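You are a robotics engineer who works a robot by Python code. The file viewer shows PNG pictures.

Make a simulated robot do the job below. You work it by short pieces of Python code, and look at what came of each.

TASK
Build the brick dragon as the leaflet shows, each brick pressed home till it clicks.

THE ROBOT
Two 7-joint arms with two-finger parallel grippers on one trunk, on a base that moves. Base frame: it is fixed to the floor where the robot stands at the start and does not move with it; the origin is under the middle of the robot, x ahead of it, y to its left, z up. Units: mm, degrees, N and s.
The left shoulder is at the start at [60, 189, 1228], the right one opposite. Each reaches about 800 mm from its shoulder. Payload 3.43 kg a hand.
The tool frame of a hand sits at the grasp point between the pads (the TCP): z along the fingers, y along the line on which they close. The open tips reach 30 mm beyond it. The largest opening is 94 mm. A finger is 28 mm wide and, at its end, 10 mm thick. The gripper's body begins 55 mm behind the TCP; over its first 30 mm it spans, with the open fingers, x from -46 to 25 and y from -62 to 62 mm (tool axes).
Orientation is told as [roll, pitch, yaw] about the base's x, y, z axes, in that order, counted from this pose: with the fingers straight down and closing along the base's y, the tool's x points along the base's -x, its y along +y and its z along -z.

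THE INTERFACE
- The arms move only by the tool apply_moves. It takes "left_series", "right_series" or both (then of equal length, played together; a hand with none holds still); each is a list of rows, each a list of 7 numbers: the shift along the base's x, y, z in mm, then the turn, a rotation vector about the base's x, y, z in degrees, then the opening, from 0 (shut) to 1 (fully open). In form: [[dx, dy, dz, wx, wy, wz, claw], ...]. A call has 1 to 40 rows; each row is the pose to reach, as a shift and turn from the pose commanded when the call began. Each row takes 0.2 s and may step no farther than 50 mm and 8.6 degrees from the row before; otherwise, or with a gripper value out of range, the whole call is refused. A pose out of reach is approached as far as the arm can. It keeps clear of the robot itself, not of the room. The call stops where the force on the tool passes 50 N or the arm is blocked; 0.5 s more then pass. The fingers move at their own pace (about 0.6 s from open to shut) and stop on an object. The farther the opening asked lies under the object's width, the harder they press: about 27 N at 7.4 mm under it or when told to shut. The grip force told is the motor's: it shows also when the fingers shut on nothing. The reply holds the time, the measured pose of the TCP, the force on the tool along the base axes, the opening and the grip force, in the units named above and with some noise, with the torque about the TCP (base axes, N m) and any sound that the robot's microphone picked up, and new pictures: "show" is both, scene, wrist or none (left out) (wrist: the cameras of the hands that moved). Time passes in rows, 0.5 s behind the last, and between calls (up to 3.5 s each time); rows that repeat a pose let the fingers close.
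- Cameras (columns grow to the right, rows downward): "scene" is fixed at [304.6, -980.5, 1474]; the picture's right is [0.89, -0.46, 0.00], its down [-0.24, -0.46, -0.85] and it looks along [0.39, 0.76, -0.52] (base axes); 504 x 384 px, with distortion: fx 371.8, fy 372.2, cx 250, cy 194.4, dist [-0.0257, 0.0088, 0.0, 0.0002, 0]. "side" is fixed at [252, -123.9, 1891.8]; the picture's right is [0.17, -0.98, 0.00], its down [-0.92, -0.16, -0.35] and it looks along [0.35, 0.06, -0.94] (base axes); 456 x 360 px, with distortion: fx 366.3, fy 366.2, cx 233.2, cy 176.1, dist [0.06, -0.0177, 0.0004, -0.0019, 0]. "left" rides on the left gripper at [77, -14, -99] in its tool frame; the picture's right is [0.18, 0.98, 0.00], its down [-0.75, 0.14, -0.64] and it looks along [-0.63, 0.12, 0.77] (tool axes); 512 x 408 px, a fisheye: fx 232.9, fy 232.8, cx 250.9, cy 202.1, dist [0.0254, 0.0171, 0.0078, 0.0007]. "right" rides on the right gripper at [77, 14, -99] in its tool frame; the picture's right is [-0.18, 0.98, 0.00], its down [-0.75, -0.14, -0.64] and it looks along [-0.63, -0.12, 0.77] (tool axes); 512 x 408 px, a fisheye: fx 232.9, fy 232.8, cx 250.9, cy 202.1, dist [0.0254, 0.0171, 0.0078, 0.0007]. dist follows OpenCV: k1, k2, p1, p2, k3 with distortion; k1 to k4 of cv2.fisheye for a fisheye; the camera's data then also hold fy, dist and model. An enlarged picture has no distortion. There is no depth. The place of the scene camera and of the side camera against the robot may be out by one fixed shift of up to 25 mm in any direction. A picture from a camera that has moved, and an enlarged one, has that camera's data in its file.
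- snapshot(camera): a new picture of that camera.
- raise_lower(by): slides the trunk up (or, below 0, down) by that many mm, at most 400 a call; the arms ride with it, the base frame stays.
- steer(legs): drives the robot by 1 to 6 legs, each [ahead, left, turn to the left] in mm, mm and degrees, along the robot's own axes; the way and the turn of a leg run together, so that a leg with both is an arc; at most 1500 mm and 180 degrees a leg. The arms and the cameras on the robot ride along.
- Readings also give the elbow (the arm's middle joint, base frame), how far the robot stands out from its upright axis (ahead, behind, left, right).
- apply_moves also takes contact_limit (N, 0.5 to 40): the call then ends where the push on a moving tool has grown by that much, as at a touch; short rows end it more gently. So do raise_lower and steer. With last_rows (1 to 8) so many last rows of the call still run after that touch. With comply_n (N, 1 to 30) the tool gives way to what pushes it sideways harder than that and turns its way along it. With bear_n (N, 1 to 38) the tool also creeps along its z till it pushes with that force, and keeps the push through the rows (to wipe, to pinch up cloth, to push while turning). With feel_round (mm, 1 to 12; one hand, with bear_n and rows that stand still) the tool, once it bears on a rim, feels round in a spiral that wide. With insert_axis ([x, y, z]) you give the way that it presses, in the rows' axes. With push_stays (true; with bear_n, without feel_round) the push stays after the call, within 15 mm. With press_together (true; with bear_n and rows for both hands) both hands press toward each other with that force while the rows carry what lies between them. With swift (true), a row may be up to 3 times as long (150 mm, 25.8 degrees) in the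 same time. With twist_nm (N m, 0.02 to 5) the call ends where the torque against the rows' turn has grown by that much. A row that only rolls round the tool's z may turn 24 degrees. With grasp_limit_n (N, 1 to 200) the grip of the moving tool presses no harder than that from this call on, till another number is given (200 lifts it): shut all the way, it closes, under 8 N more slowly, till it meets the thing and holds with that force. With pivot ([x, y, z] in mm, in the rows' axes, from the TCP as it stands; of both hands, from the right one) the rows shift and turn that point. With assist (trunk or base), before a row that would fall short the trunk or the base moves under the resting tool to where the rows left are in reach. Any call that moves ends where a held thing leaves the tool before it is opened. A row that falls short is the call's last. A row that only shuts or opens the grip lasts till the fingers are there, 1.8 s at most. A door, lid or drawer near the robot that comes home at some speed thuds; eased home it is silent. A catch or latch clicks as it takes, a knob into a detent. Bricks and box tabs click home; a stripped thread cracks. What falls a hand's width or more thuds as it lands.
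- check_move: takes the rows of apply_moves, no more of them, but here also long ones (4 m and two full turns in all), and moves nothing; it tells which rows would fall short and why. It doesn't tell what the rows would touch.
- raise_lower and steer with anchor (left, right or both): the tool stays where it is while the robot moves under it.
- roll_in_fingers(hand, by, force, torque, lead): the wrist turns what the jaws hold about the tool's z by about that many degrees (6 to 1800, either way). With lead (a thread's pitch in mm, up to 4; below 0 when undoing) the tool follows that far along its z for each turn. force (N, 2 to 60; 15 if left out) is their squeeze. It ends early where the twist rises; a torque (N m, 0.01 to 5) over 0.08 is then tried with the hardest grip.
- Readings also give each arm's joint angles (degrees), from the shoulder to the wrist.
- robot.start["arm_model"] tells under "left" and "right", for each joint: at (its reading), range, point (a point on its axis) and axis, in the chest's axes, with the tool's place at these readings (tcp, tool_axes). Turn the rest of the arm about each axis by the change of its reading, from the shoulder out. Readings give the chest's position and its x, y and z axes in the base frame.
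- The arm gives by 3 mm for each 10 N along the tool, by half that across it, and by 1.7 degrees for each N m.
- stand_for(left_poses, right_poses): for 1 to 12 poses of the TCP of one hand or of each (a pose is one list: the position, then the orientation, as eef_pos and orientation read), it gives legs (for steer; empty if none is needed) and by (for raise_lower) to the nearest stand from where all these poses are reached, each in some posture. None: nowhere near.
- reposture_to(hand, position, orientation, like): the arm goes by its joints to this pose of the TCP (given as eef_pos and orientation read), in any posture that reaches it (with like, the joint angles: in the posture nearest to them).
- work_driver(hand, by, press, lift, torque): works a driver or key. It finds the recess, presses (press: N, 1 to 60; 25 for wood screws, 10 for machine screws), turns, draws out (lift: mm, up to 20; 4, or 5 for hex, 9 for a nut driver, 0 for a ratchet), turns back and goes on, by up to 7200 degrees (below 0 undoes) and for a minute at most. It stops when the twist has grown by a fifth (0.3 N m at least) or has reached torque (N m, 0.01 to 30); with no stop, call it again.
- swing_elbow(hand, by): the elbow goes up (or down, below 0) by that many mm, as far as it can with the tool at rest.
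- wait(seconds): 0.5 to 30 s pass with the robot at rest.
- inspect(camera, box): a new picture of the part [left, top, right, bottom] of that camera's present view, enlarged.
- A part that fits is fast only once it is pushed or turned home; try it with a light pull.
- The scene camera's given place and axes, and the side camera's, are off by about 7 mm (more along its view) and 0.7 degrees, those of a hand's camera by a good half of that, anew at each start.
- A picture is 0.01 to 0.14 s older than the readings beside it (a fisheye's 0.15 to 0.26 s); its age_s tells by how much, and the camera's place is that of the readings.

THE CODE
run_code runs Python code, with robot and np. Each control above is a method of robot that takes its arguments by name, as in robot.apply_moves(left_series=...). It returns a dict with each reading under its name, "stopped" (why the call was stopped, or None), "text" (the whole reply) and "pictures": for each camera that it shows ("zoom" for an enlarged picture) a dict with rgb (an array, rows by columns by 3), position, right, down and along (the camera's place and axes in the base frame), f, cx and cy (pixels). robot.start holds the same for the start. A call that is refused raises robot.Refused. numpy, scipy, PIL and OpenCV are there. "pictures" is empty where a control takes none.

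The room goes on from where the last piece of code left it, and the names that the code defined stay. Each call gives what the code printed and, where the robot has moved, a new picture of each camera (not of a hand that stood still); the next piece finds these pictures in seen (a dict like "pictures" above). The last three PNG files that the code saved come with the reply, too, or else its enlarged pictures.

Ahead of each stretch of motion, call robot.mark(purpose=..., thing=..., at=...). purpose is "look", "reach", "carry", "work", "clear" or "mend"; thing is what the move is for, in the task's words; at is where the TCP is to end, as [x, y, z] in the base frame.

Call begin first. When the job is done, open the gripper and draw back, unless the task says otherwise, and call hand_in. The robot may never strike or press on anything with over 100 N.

Request:
begin()

```text
The code runs in /workdir/runs/start0.
clock: 0.0
left_eef_pos: [356.6, 263.7, 986.3]
left_orientation: [0.1, 0.0, -0.1]
left_ft_force: [-1.3, 0.5, 0.0]
left_ft_torque: [0.01, 0.0, 0.01]
left_opening: 94.2
left_grip_force: 0.1
left_joint angles: [14.2, 15.3, 40.5, 107.4, 0.0, 16.7, -14.2]
left_elbow: [247.1, 239.7, 1441.3]
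right_eef_pos: [345.7, -58.8, 1018.6]
right_orientation: [0.0, 0.1, 0.0]
right_ft_force: [-0.8, 0.6, 0.0]
right_ft_torque: [0.01, -0.01, 0.01]
right_opening: 94.3
right_grip_force: 0.0
right_joint angles: [-24.5, 19.1, 25.1, 116.0, 0.0, 19.9, 24.5]
right_elbow: [229.5, -112.3, 1465.2]
trunk travel left (down, up): [-800.0, 190.0]
robot x, y, heading: [3.6, 1.7, 0.2]
stands out: [404.0, 230.0, 326.0, 275.0]
chest position: [0.8, 0.7, 1228.1]
chest axes: [[1.0, 0.0, -0.0013], [0.0, 1.0, -0.0006], [0.0013, 0.0006, 1.0]]
at 0 s; pictures: scene, right, left, side
```

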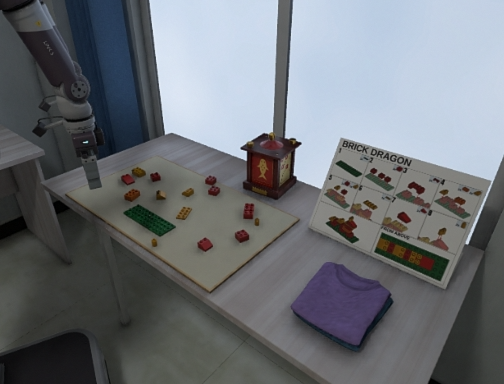

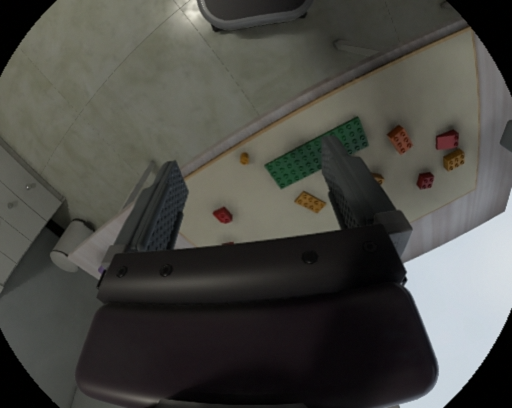

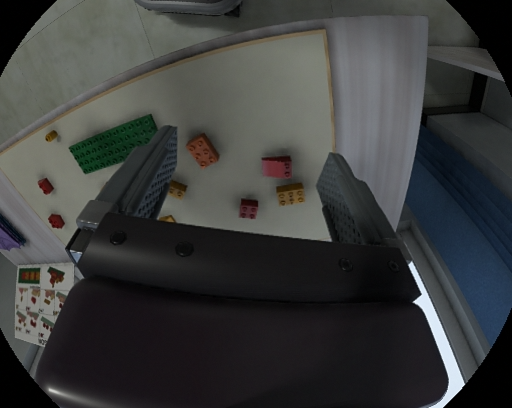

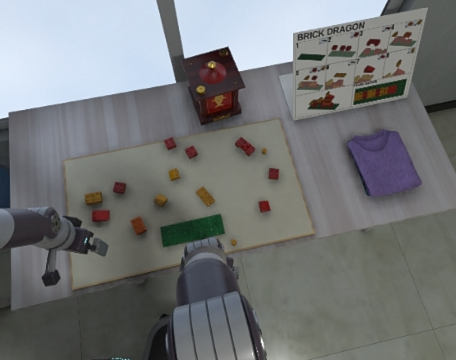

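```python
from PIL import Image
import cv2, json
print(robot.start.keys())
print({k:(v.keys() if isinstance(v,dict) else v) for k,v in robot.start['pictures'].items()})
for k,v in robot.start['pictures'].items():
    print(k,{a:b for a,b in v.items() if a!='rgb'})
r=robot.inspect(camera='scene',box=[305,130,495,295])
print(r['text'])
z=r['pictures']['zoom']; print(z['rgb'].shape,{a:b for a,b in z.items() if a!='rgb'})
r=robot.inspect(camera='side',box=[285,0,435,125])
```

```text
dict_keys(['stopped', 'text', 'clock', 'left_eef_pos', 'left_orientation', 'left_ft_force', 'left_ft_torque', 'left_opening', 'left_grip_force', 'left_joint angles', 'left_elbow', 'right_eef_pos', 'right_orientation', 'right_ft_force', 'right_ft_torque', 'right_opening', 'right_grip_force', 'right_joint angles', 'right_elbow', 'trunk travel left (down, up)', 'robot x, y, heading', 'stands out', 'chest position', 'chest axes', 'pictures', 'arm_model'])
{'scene': dict_keys(['position', 'right', 'down', 'along', 'f', 'cx', 'cy', 'fy', 'dist', 'model', 'age_s', 'rgb']), 'right': dict_keys(['position', 'right', 'down', 'along', 'f', 'cx', 'cy', 'fy', 'dist', 'model', 'age_s', 'rgb']), 'left': dict_keys(['position', 'right', 'down', 'along', 'f', 'cx', 'cy', 'fy', 'dist', 'model', 'age_s', 'rgb']), 'side': dict_keys(['position', 'right', 'down', 'along', 'f', 'cx', 'cy', 'fy', 'dist', 'model', 'age_s', 'rgb'])}
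scene {'position': array([ 304.6, -980.5, 1474. ]), 'right': array([ 0.8874, -0.4611,  0.    ]), 'down': array([-0.2403, -0.4625, -0.8534]), 'along': array([ 0.3935,  0.7573, -0.5212]), 'f': 371.8, 'cx': 250.0, 'cy': 194.4, 'fy': 372.2, 'dist': array([-0.0257,  0.0088,  0.    ,  0.0002,  0.    ]), 'model': 'radial', 'age_s': 0.066}
right {'position': array([ 268.3,  -43.6, 1117.9]), 'right': array([1.831e-01, 9.831e-01, 1.000e-04]), 'down': array([ 0.7546, -0.1405,  0.641 ]), 'along': array([ 0.6302, -0.1173, -0.7676]), 'f': 232.9, 'cx': 250.9, 'cy': 202.1, 'fy': 232.8, 'dist': array([0.0254, 0.0171, 0.0078, 0.0007]), 'model': 'fisheye', 'age_s': 0.223}
left {'position': array([ 280.2,  249.5, 1085.5]), 'right': array([-0.1846,  0.9828, -0.0023]), 'down': array([0.7533, 0.143 , 0.6419]), 'along': array([ 0.6312,  0.1167, -0.7668]), 'f': 232.9, 'cx': 250.9, 'cy': 202.1, 'fy': 232.8, 'dist': array([0.0254, 0.0171, 0.0078, 0.0007]), 'model': 'fisheye', 'age_s': 0.195}
side {'position': array([ 252. , -123.9, 1891.8]), 'right': array([ 0.1738, -0.9848,  0.    ]), 'down': array([-0.9211, -0.1625, -0.3538]), 'along': array([ 0.3484,  0.0615, -0.9353]), 'f': 366.3, 'cx': 233.2, 'cy': 176.1, 'fy': 366.2, 'dist': array([ 0.06  , -0.0177,  0.0004, -0.0019,  0.    ]), 'model': 'radial', 'age_s': 0.094}
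2.30 times; it has an f, cx and cy of its own
(383, 504, 3) {'position': array([ 304.6, -980.5, 1474. ]), 'right': array([ 0.8874, -0.4611,  0.    ]), 'down': array([-0.2403, -0.4625, -0.8534]), 'along': array([ 0.3935,  0.7573, -0.5212]), 'f': 854.5, 'cx': -93.7, 'cy': 149.3, 'age_s': 0.066}
at 0 s; pictures: 002_zoom.png, 003_zoom.png
```

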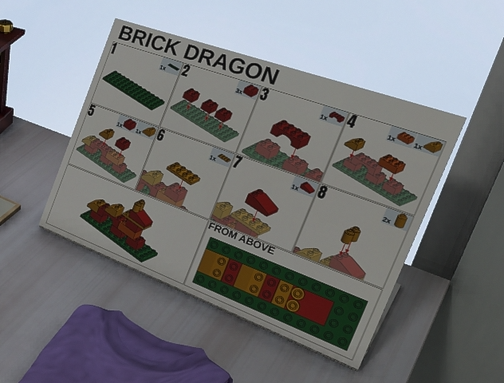

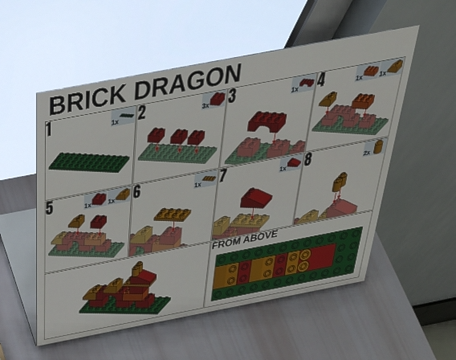

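```python
import os
def zoom(cam,box):
    return robot.inspect(camera=cam,box=[int(b) for b in box])['pictures']['zoom']
def K(p): return np.array([[p['f'],0,p['cx']],[0,p.get('fy',p['f']),p['cy']],[0,0,1.]])
def Rm(p): return np.array([p['right'],p['down'],p['along']])
def mosaic(cam,box,s=6,nav=1):
    P=robot.start['pictures'][cam]
    H,W=P['rgb'].shape[:2]
    w,h=W//6,H//6
    x0,y0,x1,y1=box
    f=P['f']*s
    Km=np.array([[f,0,(P['cx']-x0)*s],[0,f,(P['cy']-y0)*s],[0,0,1]])
    size=(int((x1-x0)*s),int((y1-y0)*s))
    acc=np.zeros((size[1],size[0],3));wt=np.zeros((size[1],size[0],1))
    xs=np.linspace(x0,x1-w,int(np.ceil((x1-x0-w)/(w*0.85)))+1); ys=np.linspace(y0,y1-h,int(np.ceil((y1-y0-h)/(h*0.85)))+1)
    for x in xs:
        for y in ys:
          for n in range(nav):
            z=zoom(cam,[x,y,x+w,y+h])
            Hm=Km@Rm(P)@Rm(z).T@np.linalg.inv(K(z))
            im=cv2.warpPerspective(z['rgb'].astype(np.float32),Hm,size,flags=cv2.INTER_CUBIC)
            hh,ww=z['rgb'].shape[:2]
            m=np.minimum(np.minimum(np.arange(ww),np.arange(ww)[::-1])[None,:],np.minimum(np.arange(hh),np.arange(hh)[::-1])[:,None]).astype(np.float32)
            m=np.clip((m-3)/30,0,1)
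            m=cv2.warpPerspective(m,Hm,size)[...,None]
            acc+=im*m;wt+=m
    out=dict(P); out.update(rgb=np.clip(acc/np.maximum(wt,1e-6),0,255).astype(np.uint8),f=f,fy=f,cx=Km[0,2],cy=Km[1,2]); out.pop('dist');out.pop('model')
    return out
Ls=mosaic('scene',[300,130,500,300],nav=2)
Ld=mosaic('side',[280,0,440,130],nav=2)
Image.fromarray(Ls['rgb']).save('Ls.png');Image.fromarray(Ld['rgb']).save('Ld.png')
```

```text
at 0 s; pictures: Ls.png, Ld.png
```

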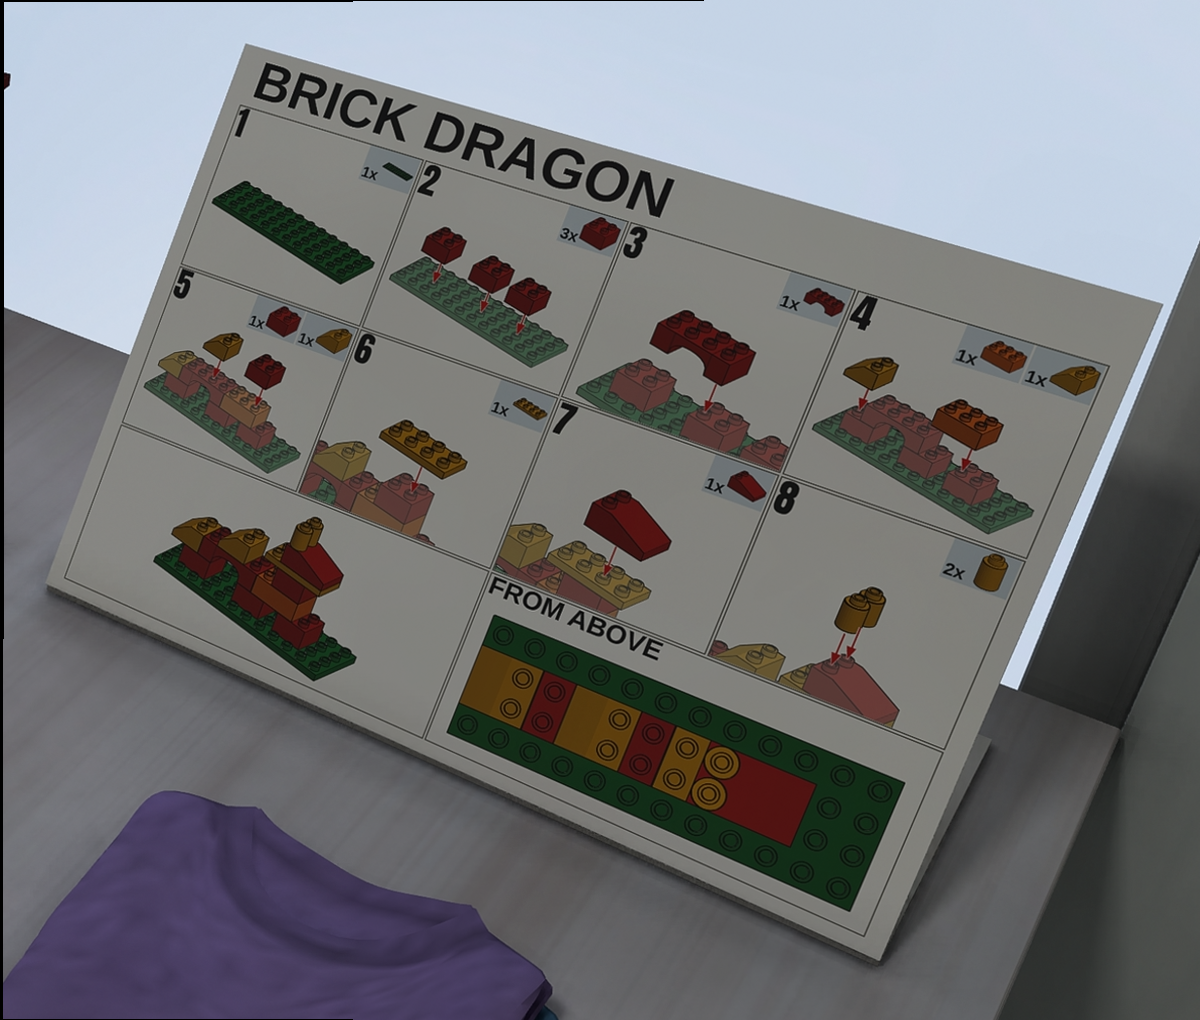

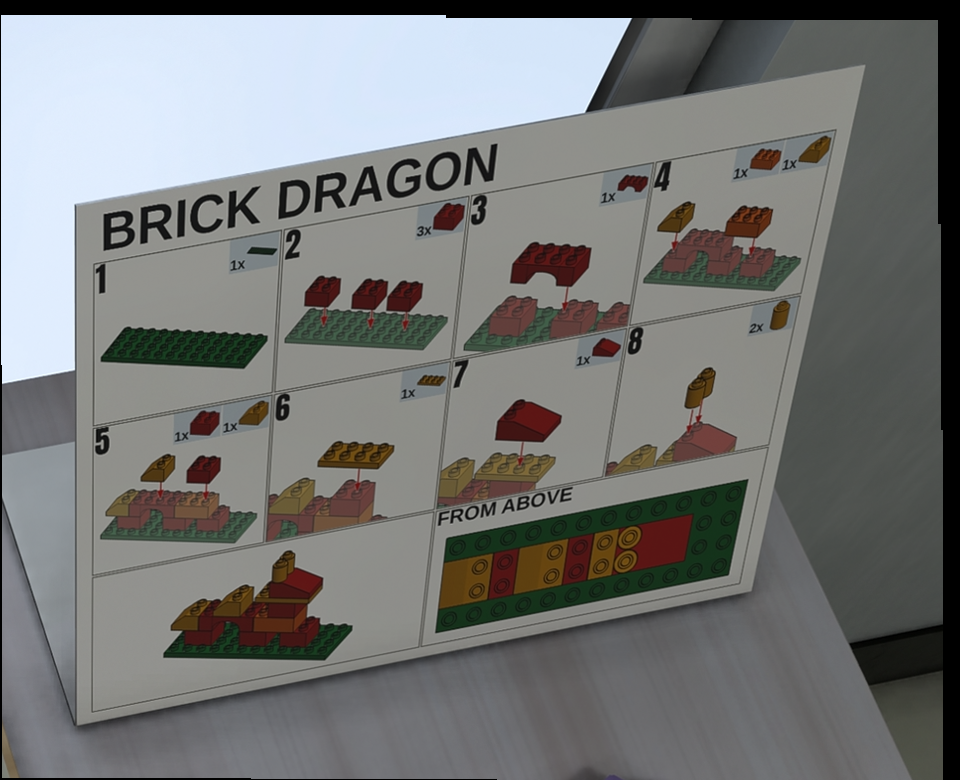

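```python
src=np.float32([[246,44],[1163,304],[880,960],[47,585]])
W,H=2700,1900
Hh=cv2.getPerspectiveTransform(src,np.float32([[0,0],[W,0],[W,H],[0,H]]))
Lr=cv2.warpPerspective(Ls['rgb'],Hh,(W,H),flags=cv2.INTER_CUBIC)
def bright(im,g=1.7): return np.clip(255*(np.clip(im/255.*g,0,1))**0.75,0,255).astype(np.uint8)
Lb=bright(Lr)
Image.fromarray(Lb[200:1300,0:1380]).save('a.png')
Image.fromarray(Lb[200:1300,1330:2700]).save('b.png')
Image.fromarray(Lb[1250:1900,0:2700]).resize((2025,488)).save('c.png')
```

```text
at 0 s; pictures: a.png, b.png
```

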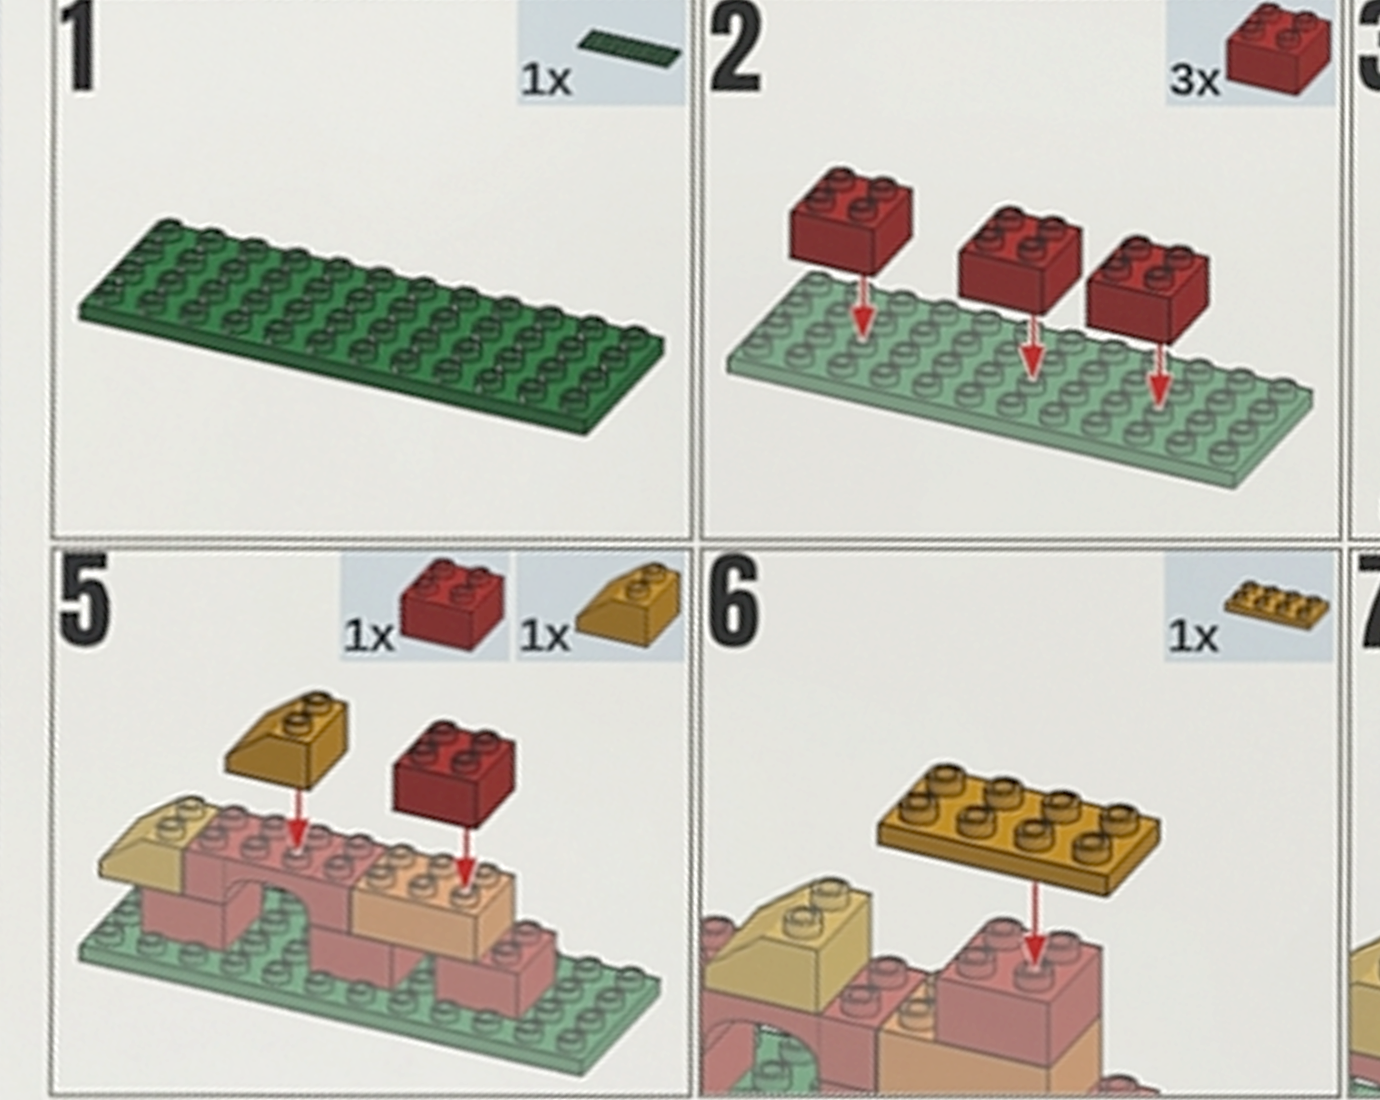

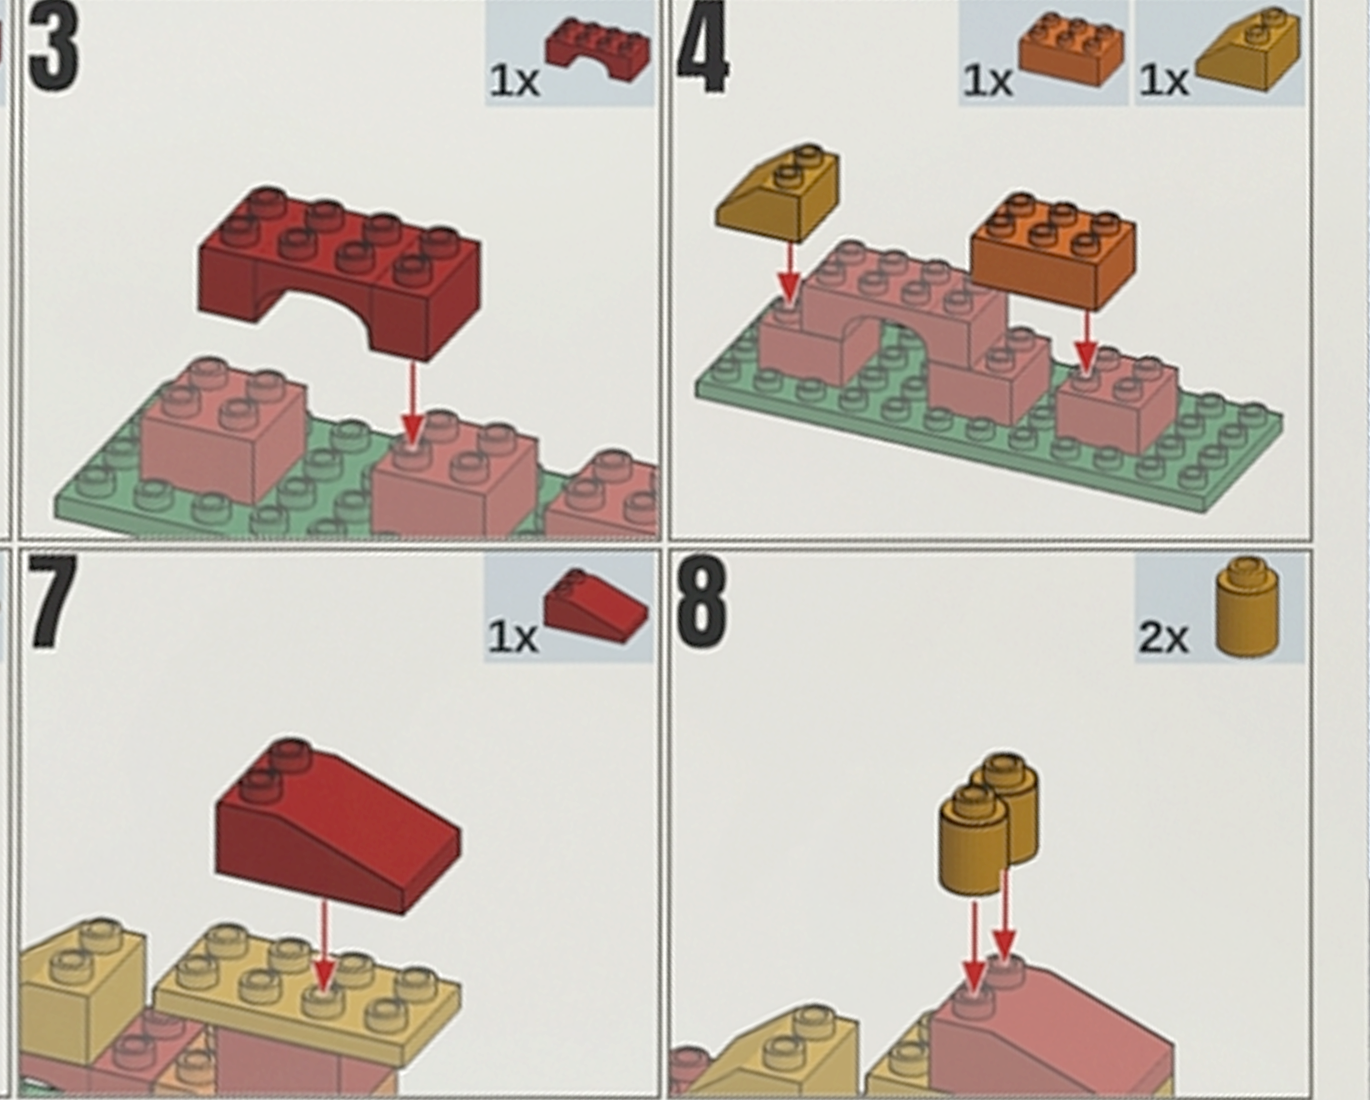

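```python
Image.fromarray(Lb[1280:1900,200:2700]).resize((1500,372)).save('c.png')
Ms=mosaic('scene',[55,145,305,300],nav=2)
Md=mosaic('side',[55,110,320,295],nav=2)
Image.fromarray(bright(Ms['rgb'],1.4)).save('Ms.png');Image.fromarray(bright(Md['rgb'],1.4)).save('Md.png')
```

```text
at 0 s; pictures: c.png, Ms.png, Md.png
```

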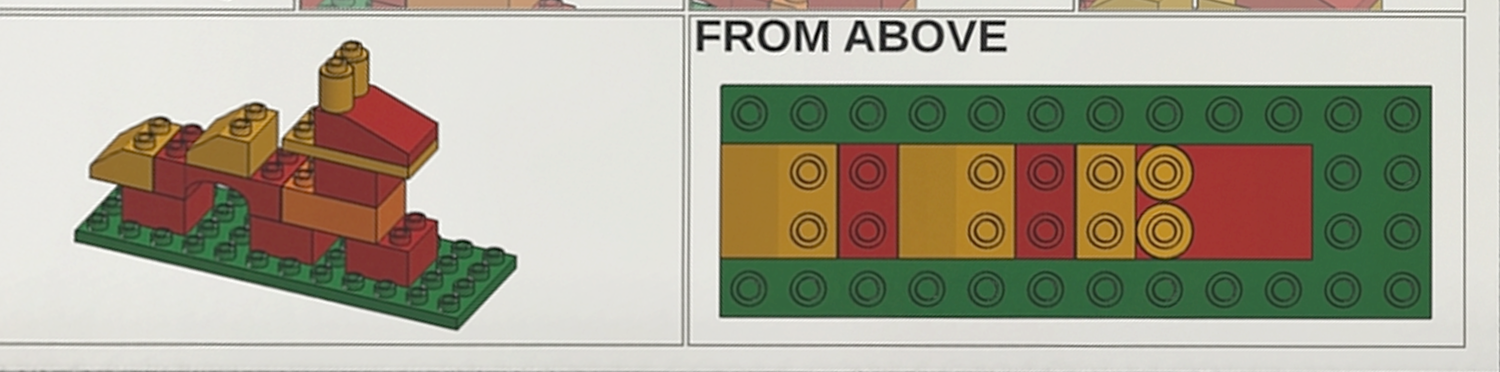

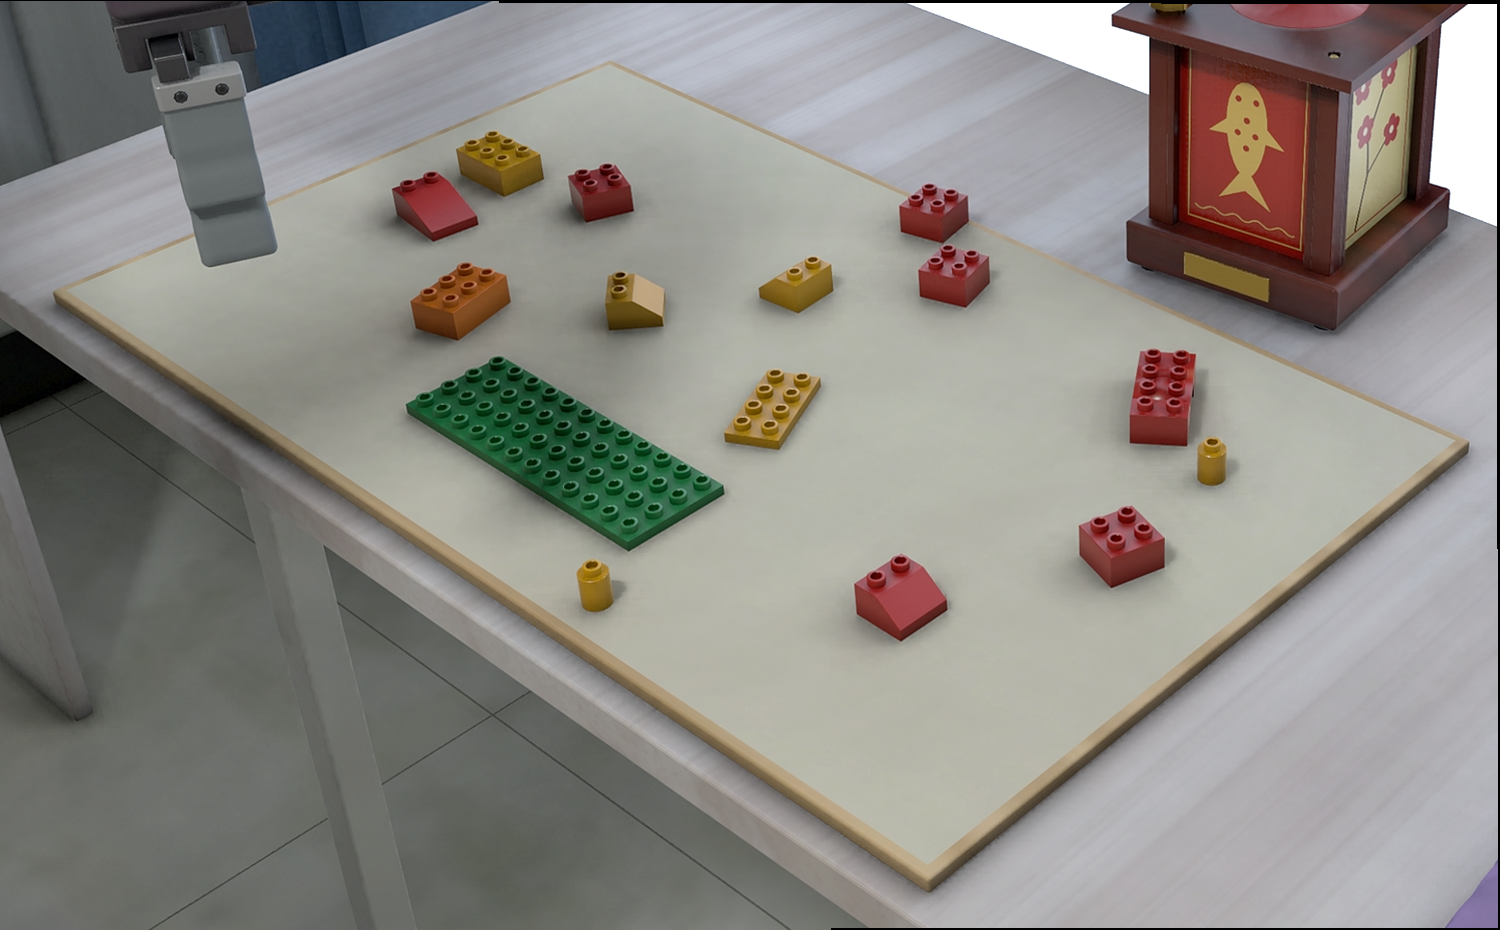

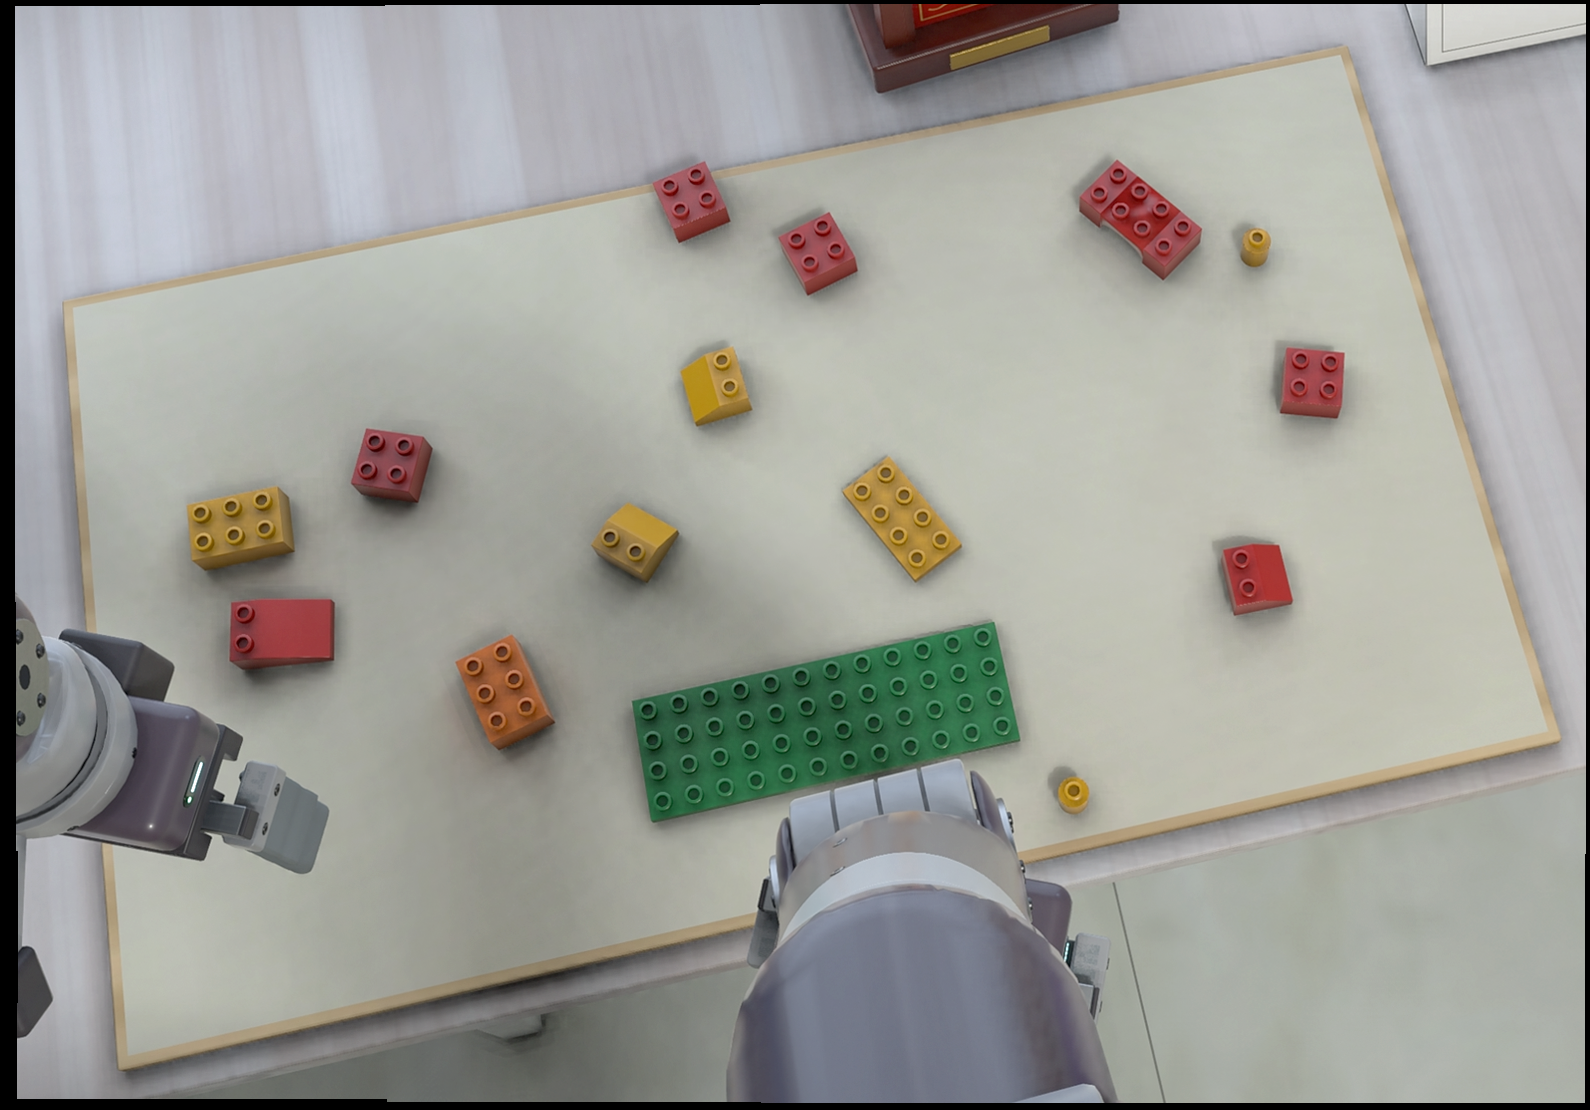

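```python
zr=zoom('right',[230,100,380,220]); print({a:b for a,b in zr.items() if a!='rgb'}, zr['rgb'].shape)
zl=zoom('left',[170,110,320,230]); print({a:b for a,b in zl.items() if a!='rgb'})
zl2=zoom('left',[60,100,170,188]); print({a:b for a,b in zl2.items() if a!='rgb'})
print(robot.start['arm_model'])
```

```text
{'position': array([ 268.3,  -43.6, 1117.9]), 'right': array([1.831e-01, 9.831e-01, 1.000e-04]), 'down': array([ 0.7546, -0.1405,  0.641 ]), 'along': array([ 0.6302, -0.1173, -0.7676]), 'f': 683.1, 'cx': 65.1, 'cy': 403.4, 'age_s': 0.223} (512, 512, 3)
{'position': array([ 280.2,  249.5, 1085.5]), 'right': array([-0.1846,  0.9828, -0.0023]), 'down': array([0.7533, 0.143 , 0.6419]), 'along': array([ 0.6312,  0.1167, -0.7668]), 'f': 731.3, 'cx': 277.3, 'cy': 368.3, 'age_s': 0.195}
{'position': array([ 280.2,  249.5, 1085.5]), 'right': array([-0.1846,  0.9828, -0.0023]), 'down': array([0.7533, 0.143 , 0.6419]), 'along': array([ 0.6312,  0.1167, -0.7668]), 'f': 687.9, 'cx': 760.2, 'cy': 480.9, 'age_s': 0.195}
{'left': {'at': [14.15, 15.34, 40.53, 107.37, 0.01, 16.74, -14.17], 'range': [[-129.0, 129.0], [-18.0, 155.0], [-26.0, 95.0], [2.0, 147.0], [-164.0, 164.0], [-115.0, 55.0], [-172.0, 172.0]], 'point': [[58.5, 188.1, -99.4], [58.4, 188.1, 0.6], [98.9, 198.2, 153.8], [245.1, 235.1, 214.3], [301.6, 249.3, 141.5], [353.3, 262.4, -34.5], [353.4, 262.5, -104.5]], 'axis': [[-0.0013, -0.0006, 1.0], [-0.2445, 0.9697, 0.0003], [-0.2445, 0.9697, 0.0003], [-0.2445, 0.9697, 0.0003], [-0.2808, -0.0711, 0.9571], [-0.2447, 0.9696, 0.0002], [-0.0017, -0.0007, 1.0]], 'slides': [False, False, False, False, False, False, False], 'tcp': [353.6, 262.6, -239.5], 'tool_axes': [[-1.0, 0.0001, -0.0017], [0.0001, 1.0, 0.0007], [0.0017, 0.0007, -1.0]]}, 'right': {'at': [-24.52, 19.05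, 25.1, 115.98, -0.02, 19.85, 24.53], 'range': [[-129.0, 129.0], [-18.0, 155.0], [-26.0, 95.0], [2.0, 147.0], [-164.0, 164.0], [-115.0, 55.0], [-172.0, 172.0]], 'point': [[58.5, -189.5, -99.6], [58.4, -189.6, 0.4], [105.3, -168.2, 150.5], [228.5, -112.0, 240.5], [285.0, -86.2, 170.9], [342.1, -60.2, -2.0], [342.2, -60.2, -72.0]], 'axis': [[0.0013, 0.0006, -1.0], [-0.415, 0.9098, 0.0], [-0.415, 0.9098, 0.0], [-0.415, 0.9098, 0.0], [0.3104, 0.1416, -0.94], [-0.4153, 0.9097, -0.0001], [0.0016, 0.0006, -1.0]], 'slides': [False, False, False, False, False, False, False], 'tcp': [342.4, -60.1, -207.0], 'tool_axes': [[-1.0, -0.0001, -0.0016], [-0.0001, 1.0, 0.0006], [0.0016, 0.0006, -1.0]]}}
at 0 s; pictures: 096_zoom.png, 097_zoom.png, 098_zoom.png
```

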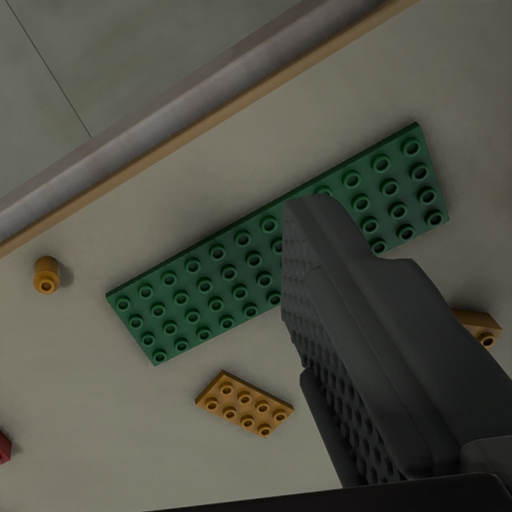

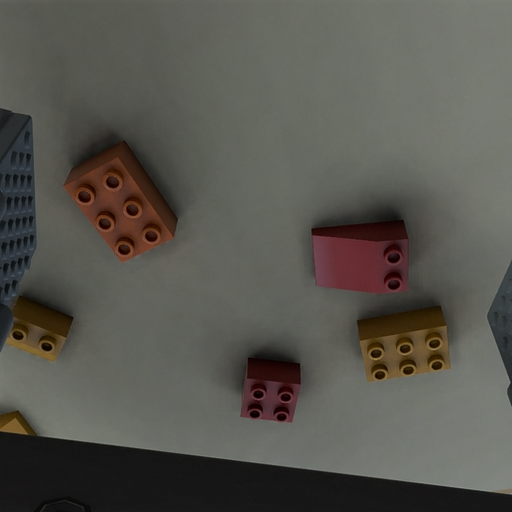

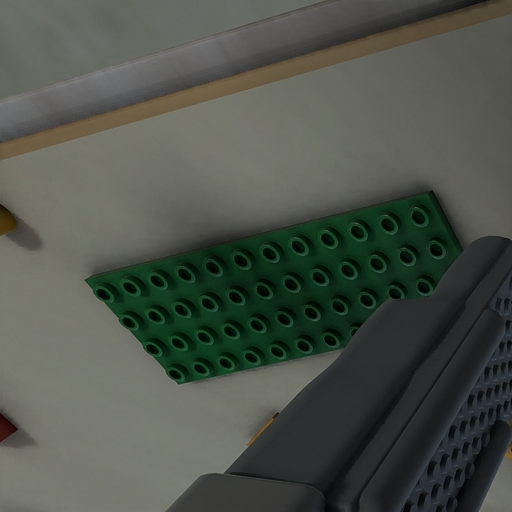

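```python
def ray(p,uv):
    d=Rm(p).T@np.array([(uv[0]-p['cx'])/p['f'],(uv[1]-p['cy'])/p.get('fy',p['f']),1.]); return np.array(p['position'],float),d/np.linalg.norm(d)
def tri(obs):
    A=np.zeros((3,3));b=np.zeros(3)
    rs=[ray(p,uv) for p,uv in obs]
    for o,d in rs:
        M=np.eye(3)-np.outer(d,d);A+=M;b+=M@o
    X=np.linalg.solve(A,b)
    return X,[round(float(np.linalg.norm(np.cross(X-o,d))),1) for o,d in rs]
def onz(p,uv,z):
    o,d=ray(p,uv); return o+d*(z-o[2])/d[2]
def proj(p,X):
    c=(np.asarray(X,float)-p['position'])@Rm(p).T
    return np.stack([c[...,0]/c[...,2]*p['f']+p['cx'],c[...,1]/c[...,2]*p.get('fy',p['f'])+p['cy']],-1)
np.set_printoptions(precision=2,suppress=True,linewidth=150)
for n,a,b,c,d in [('FL',(647,709),(497,360),(434,218),None),('FR',(982,636),(702,480),(159,357),(175,375)),('NR',(1002,726),(628,522),(122,304),(104,295)),('NL',(662,801),(424,396),(411,147),(419,216))]:
    print(n,tri([(Md,a),(Ms,b)]), tri([(zr,c),(zl2,d)]) if d else None)
```

```text
FL (array([456.21, 130.99, 787.8 ]), [2.0, 2.0]) None
FR (array([524.58, -29.68, 785.1 ]), [1.5, 1.5]) (array([535.4 , -31.49, 758.44]), [0.5, 0.5])
NR (array([479.98, -48.62, 786.  ]), [1.4, 1.4]) (array([490.94, -49.84, 759.05]), [0.5, 0.5])
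NL (array([411.96, 112.19, 788.24]), [1.9, 1.9]) (array([423.04, 111.04, 757.17]), [2.4, 2.4])
at 0 s; pictures: none, as the robot has not moved
```

```python
from scipy.spatial.transform import Rotation as Ro
from scipy.optimize import least_squares, minimize
from scipy import ndimage as ndi
def ortho(p,c,z,half,s=8,ang=0):
    # top view: image up = +x(rotated by ang), image right = -y
    n=int(2*half*s); g=(np.arange(n)-(n-1)/2)/s
    a=np.radians(ang); ex=np.array([np.cos(a),np.sin(a)]); ey=np.array([-np.sin(a),np.cos(a)])
    XY=np.asarray(c[:2])+(-g[:,None,None])*ex+(-g[None,:,None])*ey
    uv=proj(p,np.concatenate([XY,np.full((n,n,1),z)],-1)).astype(np.float32)
    return cv2.remap(p['rgb'],uv[...,0],uv[...,1],cv2.INTER_CUBIC)
def fishproj(P,X):
    c=Rm(P)@(np.asarray(X,float)-P['position']); r=np.hypot(c[0],c[1]); th=np.arctan2(r,c[2]); k=P['dist']
    if P['model']=='fisheye':
        td=th*(1+k[0]*th**2+k[1]*th**4+k[2]*th**6+k[3]*th**8); return np.array([P['f']*td*c[0]/r+P['cx'],P['fy']*td*c[1]/r+P['cy']])
    x,y=c[0]/c[2],c[1]/c[2]; r2=x*x+y*y; d=1+k[0]*r2+k[1]*r2*r2
    return np.array([P['f']*x*d+P['cx'],P['fy']*y*d+P['cy']])
sh=np.array([11,-1,-28.])
Md0=dict(Md);Md0['position']=Md['position']+sh;Ms0=dict(Ms);Ms0['position']=Ms['position']+sh
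# stud pixel seeds in side mosaic
seeds={'rA':[(669,185),(697,174),(707,199),(680,209)],'rB':[(796,239),(823,226),(835,249),(809,262)],'rC':[(1300,359),(1330,361),(1328,389),(1298,386)],'rD':[(375,440),(404,445),(396,474),(366,469)],
'arch':[(1118,174),(1099,192),(1139,191),(1120,210),(1161,208),(1142,227),(1182,226),(1163,245)],'org':[(502,651),(473,666),(514,679),(485,693),(526,706),(497,721)],
'yA':[(721,359),(729,386)],'yB':[(610,537),(635,552)],'plate':[(885,472),(862,491),(904,494),(880,513),(922,517),(898,535),(940,539),(916,558)],'head':[(243,612),(243,643)],'h1':[(1073,790)],'h2':[(1256,237)],
'sp1':[(200,512),(231,506),(262,500),(203,541),(234,535),(265,528)],'sp2':[(1241,558),(1248,587)]}
for k,v in seeds.items():
    z=758 if k=='plate' else 772
    pts=np.array([onz(Md0,u,z) for u in v]); print(k,pts.mean(0), np.linalg.norm(pts[1]-pts[0]) if len(v)>1 else '', np.degrees(np.arctan2(*(pts[1]-pts[0])[1::-1])) if len(v)>1 else '')
for u in [(120,1070),(1560,740),(1346,46),(64,302)]: print(onz(Md0,u,748))
print(onz(robot.start['pictures']['scene'],(125,322),0))
a=zoom('scene',[55,130,139,194]); b=zoom('side',[35,205,111,290]); c=zoom('side',[430,130,456,160])
o=[ortho(p,(479,40),758,110,5,23) for p in (Md0,Ms0,zr,zl2)]
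Image.fromarray(bright(np.vstack([x[330:770] for x in o]),1.5)).save('a.png'); Image.fromarray(bright(a['rgb'])).save('b.png'); Image.fromarray(bright(b['rgb'])).save('c.png')
```

```text
rA [752.01 174.39 772.  ] 16.4729058898861 -55.83625227911384
rB [733.33  98.5  772.  ] 16.41268313611557 -51.546398199352005
rC [ 705.23 -179.39  772.  ] 16.031072735145784 -84.10565613404022
rD [573.8  295.06 772.  ] 15.836727020607952 -90.15657557860874
arch [784.88 -72.49 772.  ] 15.25157359970431 146.25601820604768
org [465.48 203.56 772.  ] 16.03347838636247 129.1141855660471
yA [651.34 130.07 772.  ] 16.287001409192985 -151.65873979660486
yB [548.83 160.52 772.  ] 15.770411505095199 -110.89793894748294
plate [593.89  23.67 758.  ] 15.917428032734318 141.8366389651834
head [472.17 340.62 772.  ] 16.427168819402894 -162.41786786910507
h1 [463.98 -91.32 772.  ]  
h2 [ 779.2  -137.39  772.  ]  
sp1 [526.34 363.45 772.  ] 16.041200713907173 -68.1960348278738
sp2 [ 589.94 -158.95  772.  ] 15.83508366435922 -158.4426989013897
[253.5  342.32 748.  ]
[ 537.05 -331.95  748.  ]
[ 919.67 -171.38  748.  ]
[637.2 504.4 748. ]
[327.74 384.82   0.  ]
at 0 s; pictures: a.png, b.png, c.png
```

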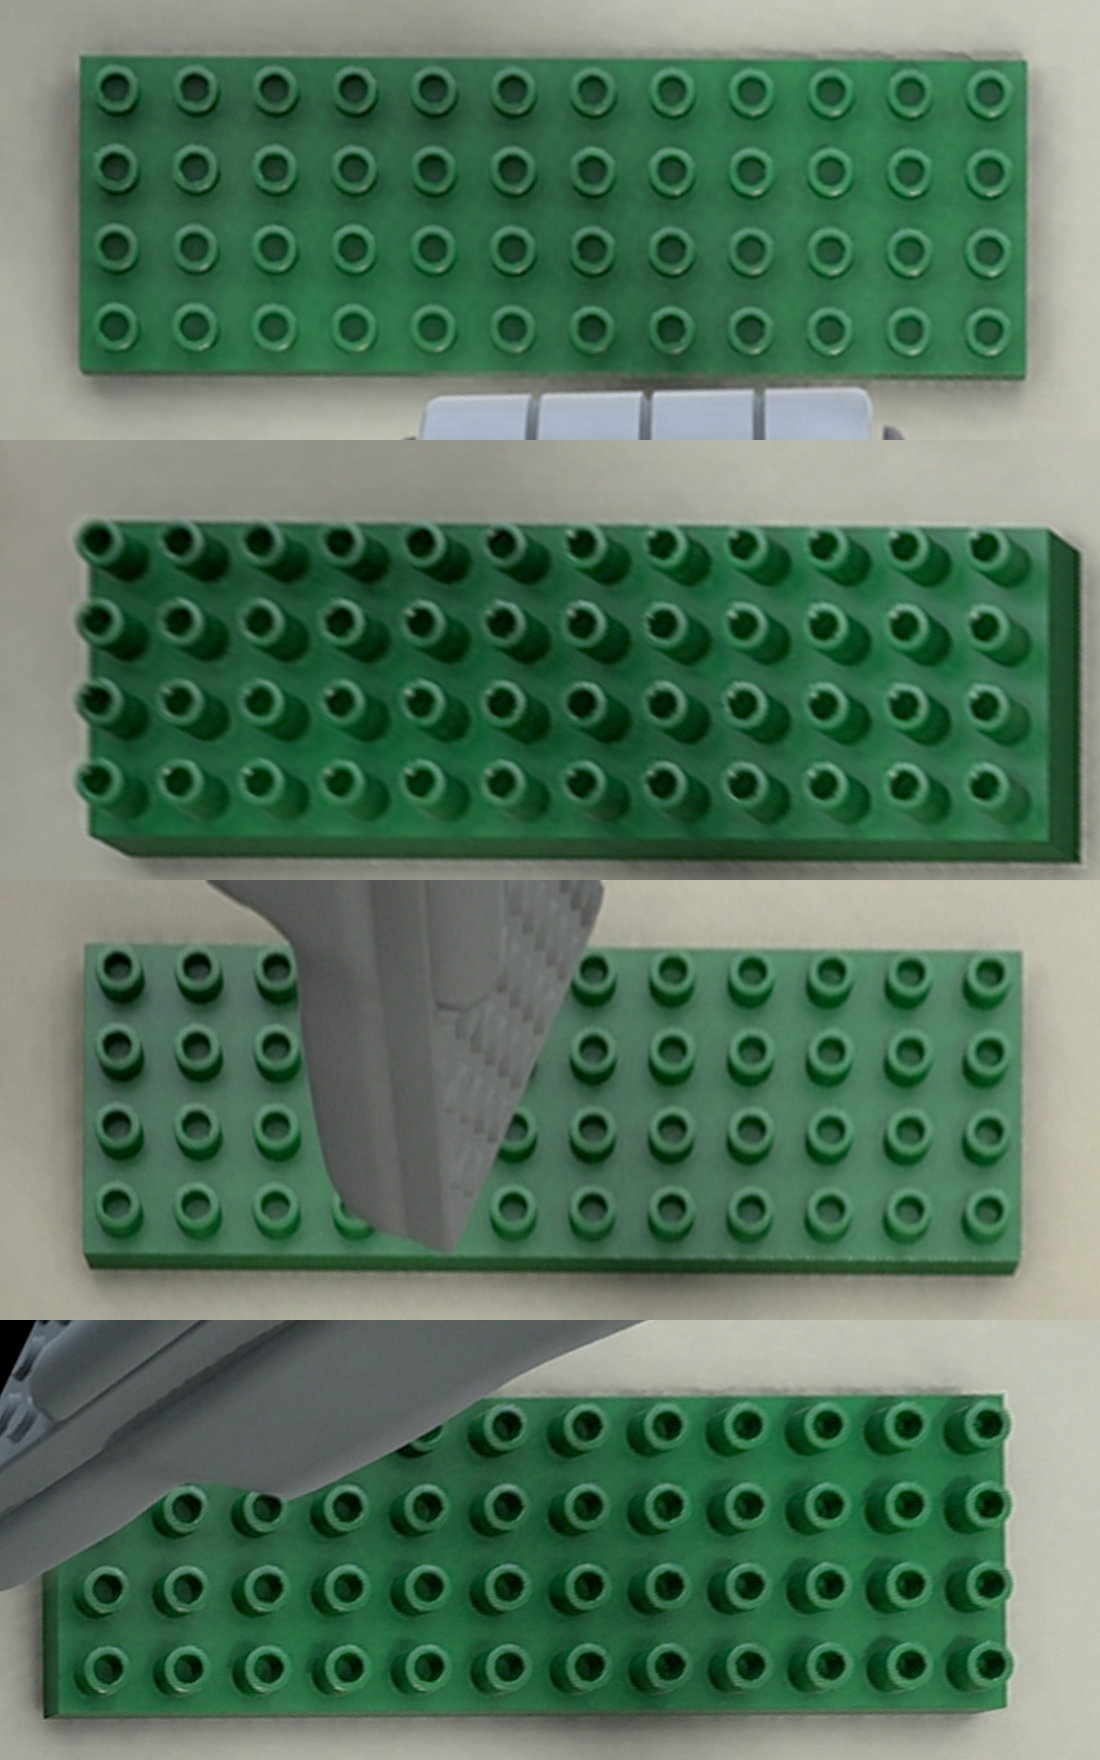

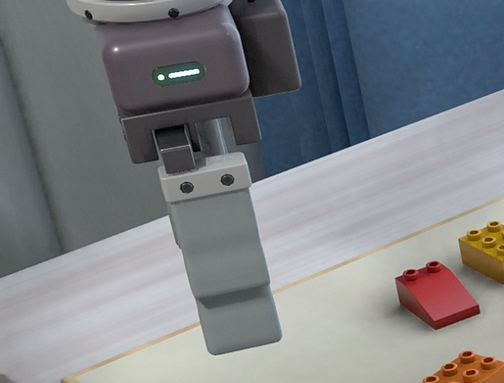

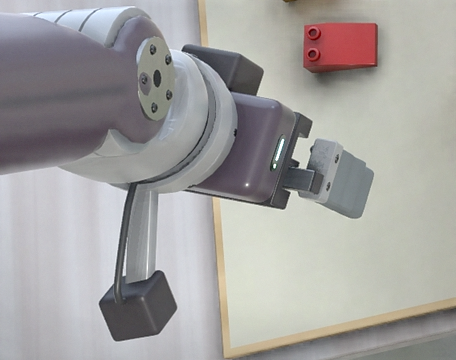

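```python
RIN,ROUT=2.85,4.6
def ringfit(p,X,search=3.0,s=8,rin=None,rout=None,ret=False):
    rin=rin or RIN; rout=rout or ROUT
    half=search+rout+1.5
    uv=proj(p,X); H,W=p['rgb'].shape[:2]
    if not(3<uv[0]<W-3 and 3<uv[1]<H-3): return None
    o=ortho(p,X,X[2],half,s).astype(np.float32)
    g=np.log(o.sum(2)+25)
    gx=ndi.gaussian_filter(g,1.2,order=(0,1))*s; gy=ndi.gaussian_filter(g,1.2,order=(1,0))*s
    th=np.linspace(0,2*np.pi,64,endpoint=False); n=g.shape[0]; c0=(n-1)/2
    cs,sn=np.cos(th),np.sin(th)
    def score(cx,cy):
        tot=0
        for r in (rin,rout):
            x=(cx[...,None]+r*s*cs); y=(cy[...,None]+r*s*sn)
            a=ndi.map_coordinates(gx,[y,x],order=1); b=ndi.map_coordinates(gy,[y,x],order=1)
            rad=np.abs(a*cs+b*sn); tan=np.abs(-a*sn+b*cs)
            tot=tot+np.sqrt(np.maximum(rad-tan,0)+0.002).mean(-1)
        return tot
    d=np.arange(-search*s,search*s+1,2.); cx,cy=np.meshgrid(c0+d,c0+d); S=score(cx,cy); i=np.unravel_index(S.argmax(),S.shape)
    x,y=cx[i],cy[i]; d=np.arange(-2,2.01,.25); cx,cy=np.meshgrid(x+d,y+d); S2=score(cx,cy); w=np.maximum(S2-(S2.max()-0.03*(S2.max()-np.median(S))),0); x,y=(cx*w).sum()/w.sum(),(cy*w).sum()/w.sum()
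    Y=np.array([X[0]-(y-c0)/s,X[1]-(x-c0)/s,X[2]])
    return Y,S2.max()/np.median(S),S2.max()
# radii check
pts=[onz(Md0,u,772) for k in ('rA','rB','rC','org') for u in seeds[k]]
for rin in (2.6,2.8,3.0,3.2):
    print(rin,[round(np.mean([ringfit(Md0,X,1.5,rin=rin,rout=ro)[2] for X in pts]),3) for ro in (4.3,4.5,4.7,4.9)])
def fmosaic(cam,box,s=5,w=72,h=57,P=None):
    "list of zooms covering box"
    x0,y0,x1,y1=box
    xs=np.linspace(x0,x1-w,int(np.ceil(max(x1-x0-w,0)/(w*0.8)))+1); ys=np.linspace(y0,y1-h,int(np.ceil(max(y1-y0-h,0)/(h*0.8)))+1)
    return [zoom(cam,[x,y,x+w,y+h]) for x in xs for y in ys]
ZR=fmosaic('right',[200,105,480,235],w=85,h=68); ZL=fmosaic('left',[30,105,320,235],w=85,h=68)
print([z['f'] for z in ZR],[z['rgb'].shape for z in ZR][:3], ZR[0]['position'],ZR[-1]['position'])
Image.fromarray(bright(ZR[5]['rgb'])).save('a.png')
```

```text
2.6 [np.float64(1.319), np.float64(1.35), np.float64(1.313), np.float64(1.222)]
2.8 [np.float64(1.445), np.float64(1.474), np.float64(1.432), np.float64(1.339)]
3.0 [np.float64(1.414), np.float64(1.441), np.float64(1.4), np.float64(1.307)]
3.2 [np.float64(1.289), np.float64(1.311), np.float64(1.27), np.float64(1.185)]
[1312.8, 1351.0, 1377.8, 1229.9, 1273.3, 1300.5, 966.3, 1020.0, 1056.5, 660.4, 706.4, 739.1] [(512, 512, 3), (512, 512, 3), (512, 512, 3)] [ 268.3  -43.6 1117.9] [ 268.3  -43.6 1117.9]
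at 0 s; pictures: a.png
```

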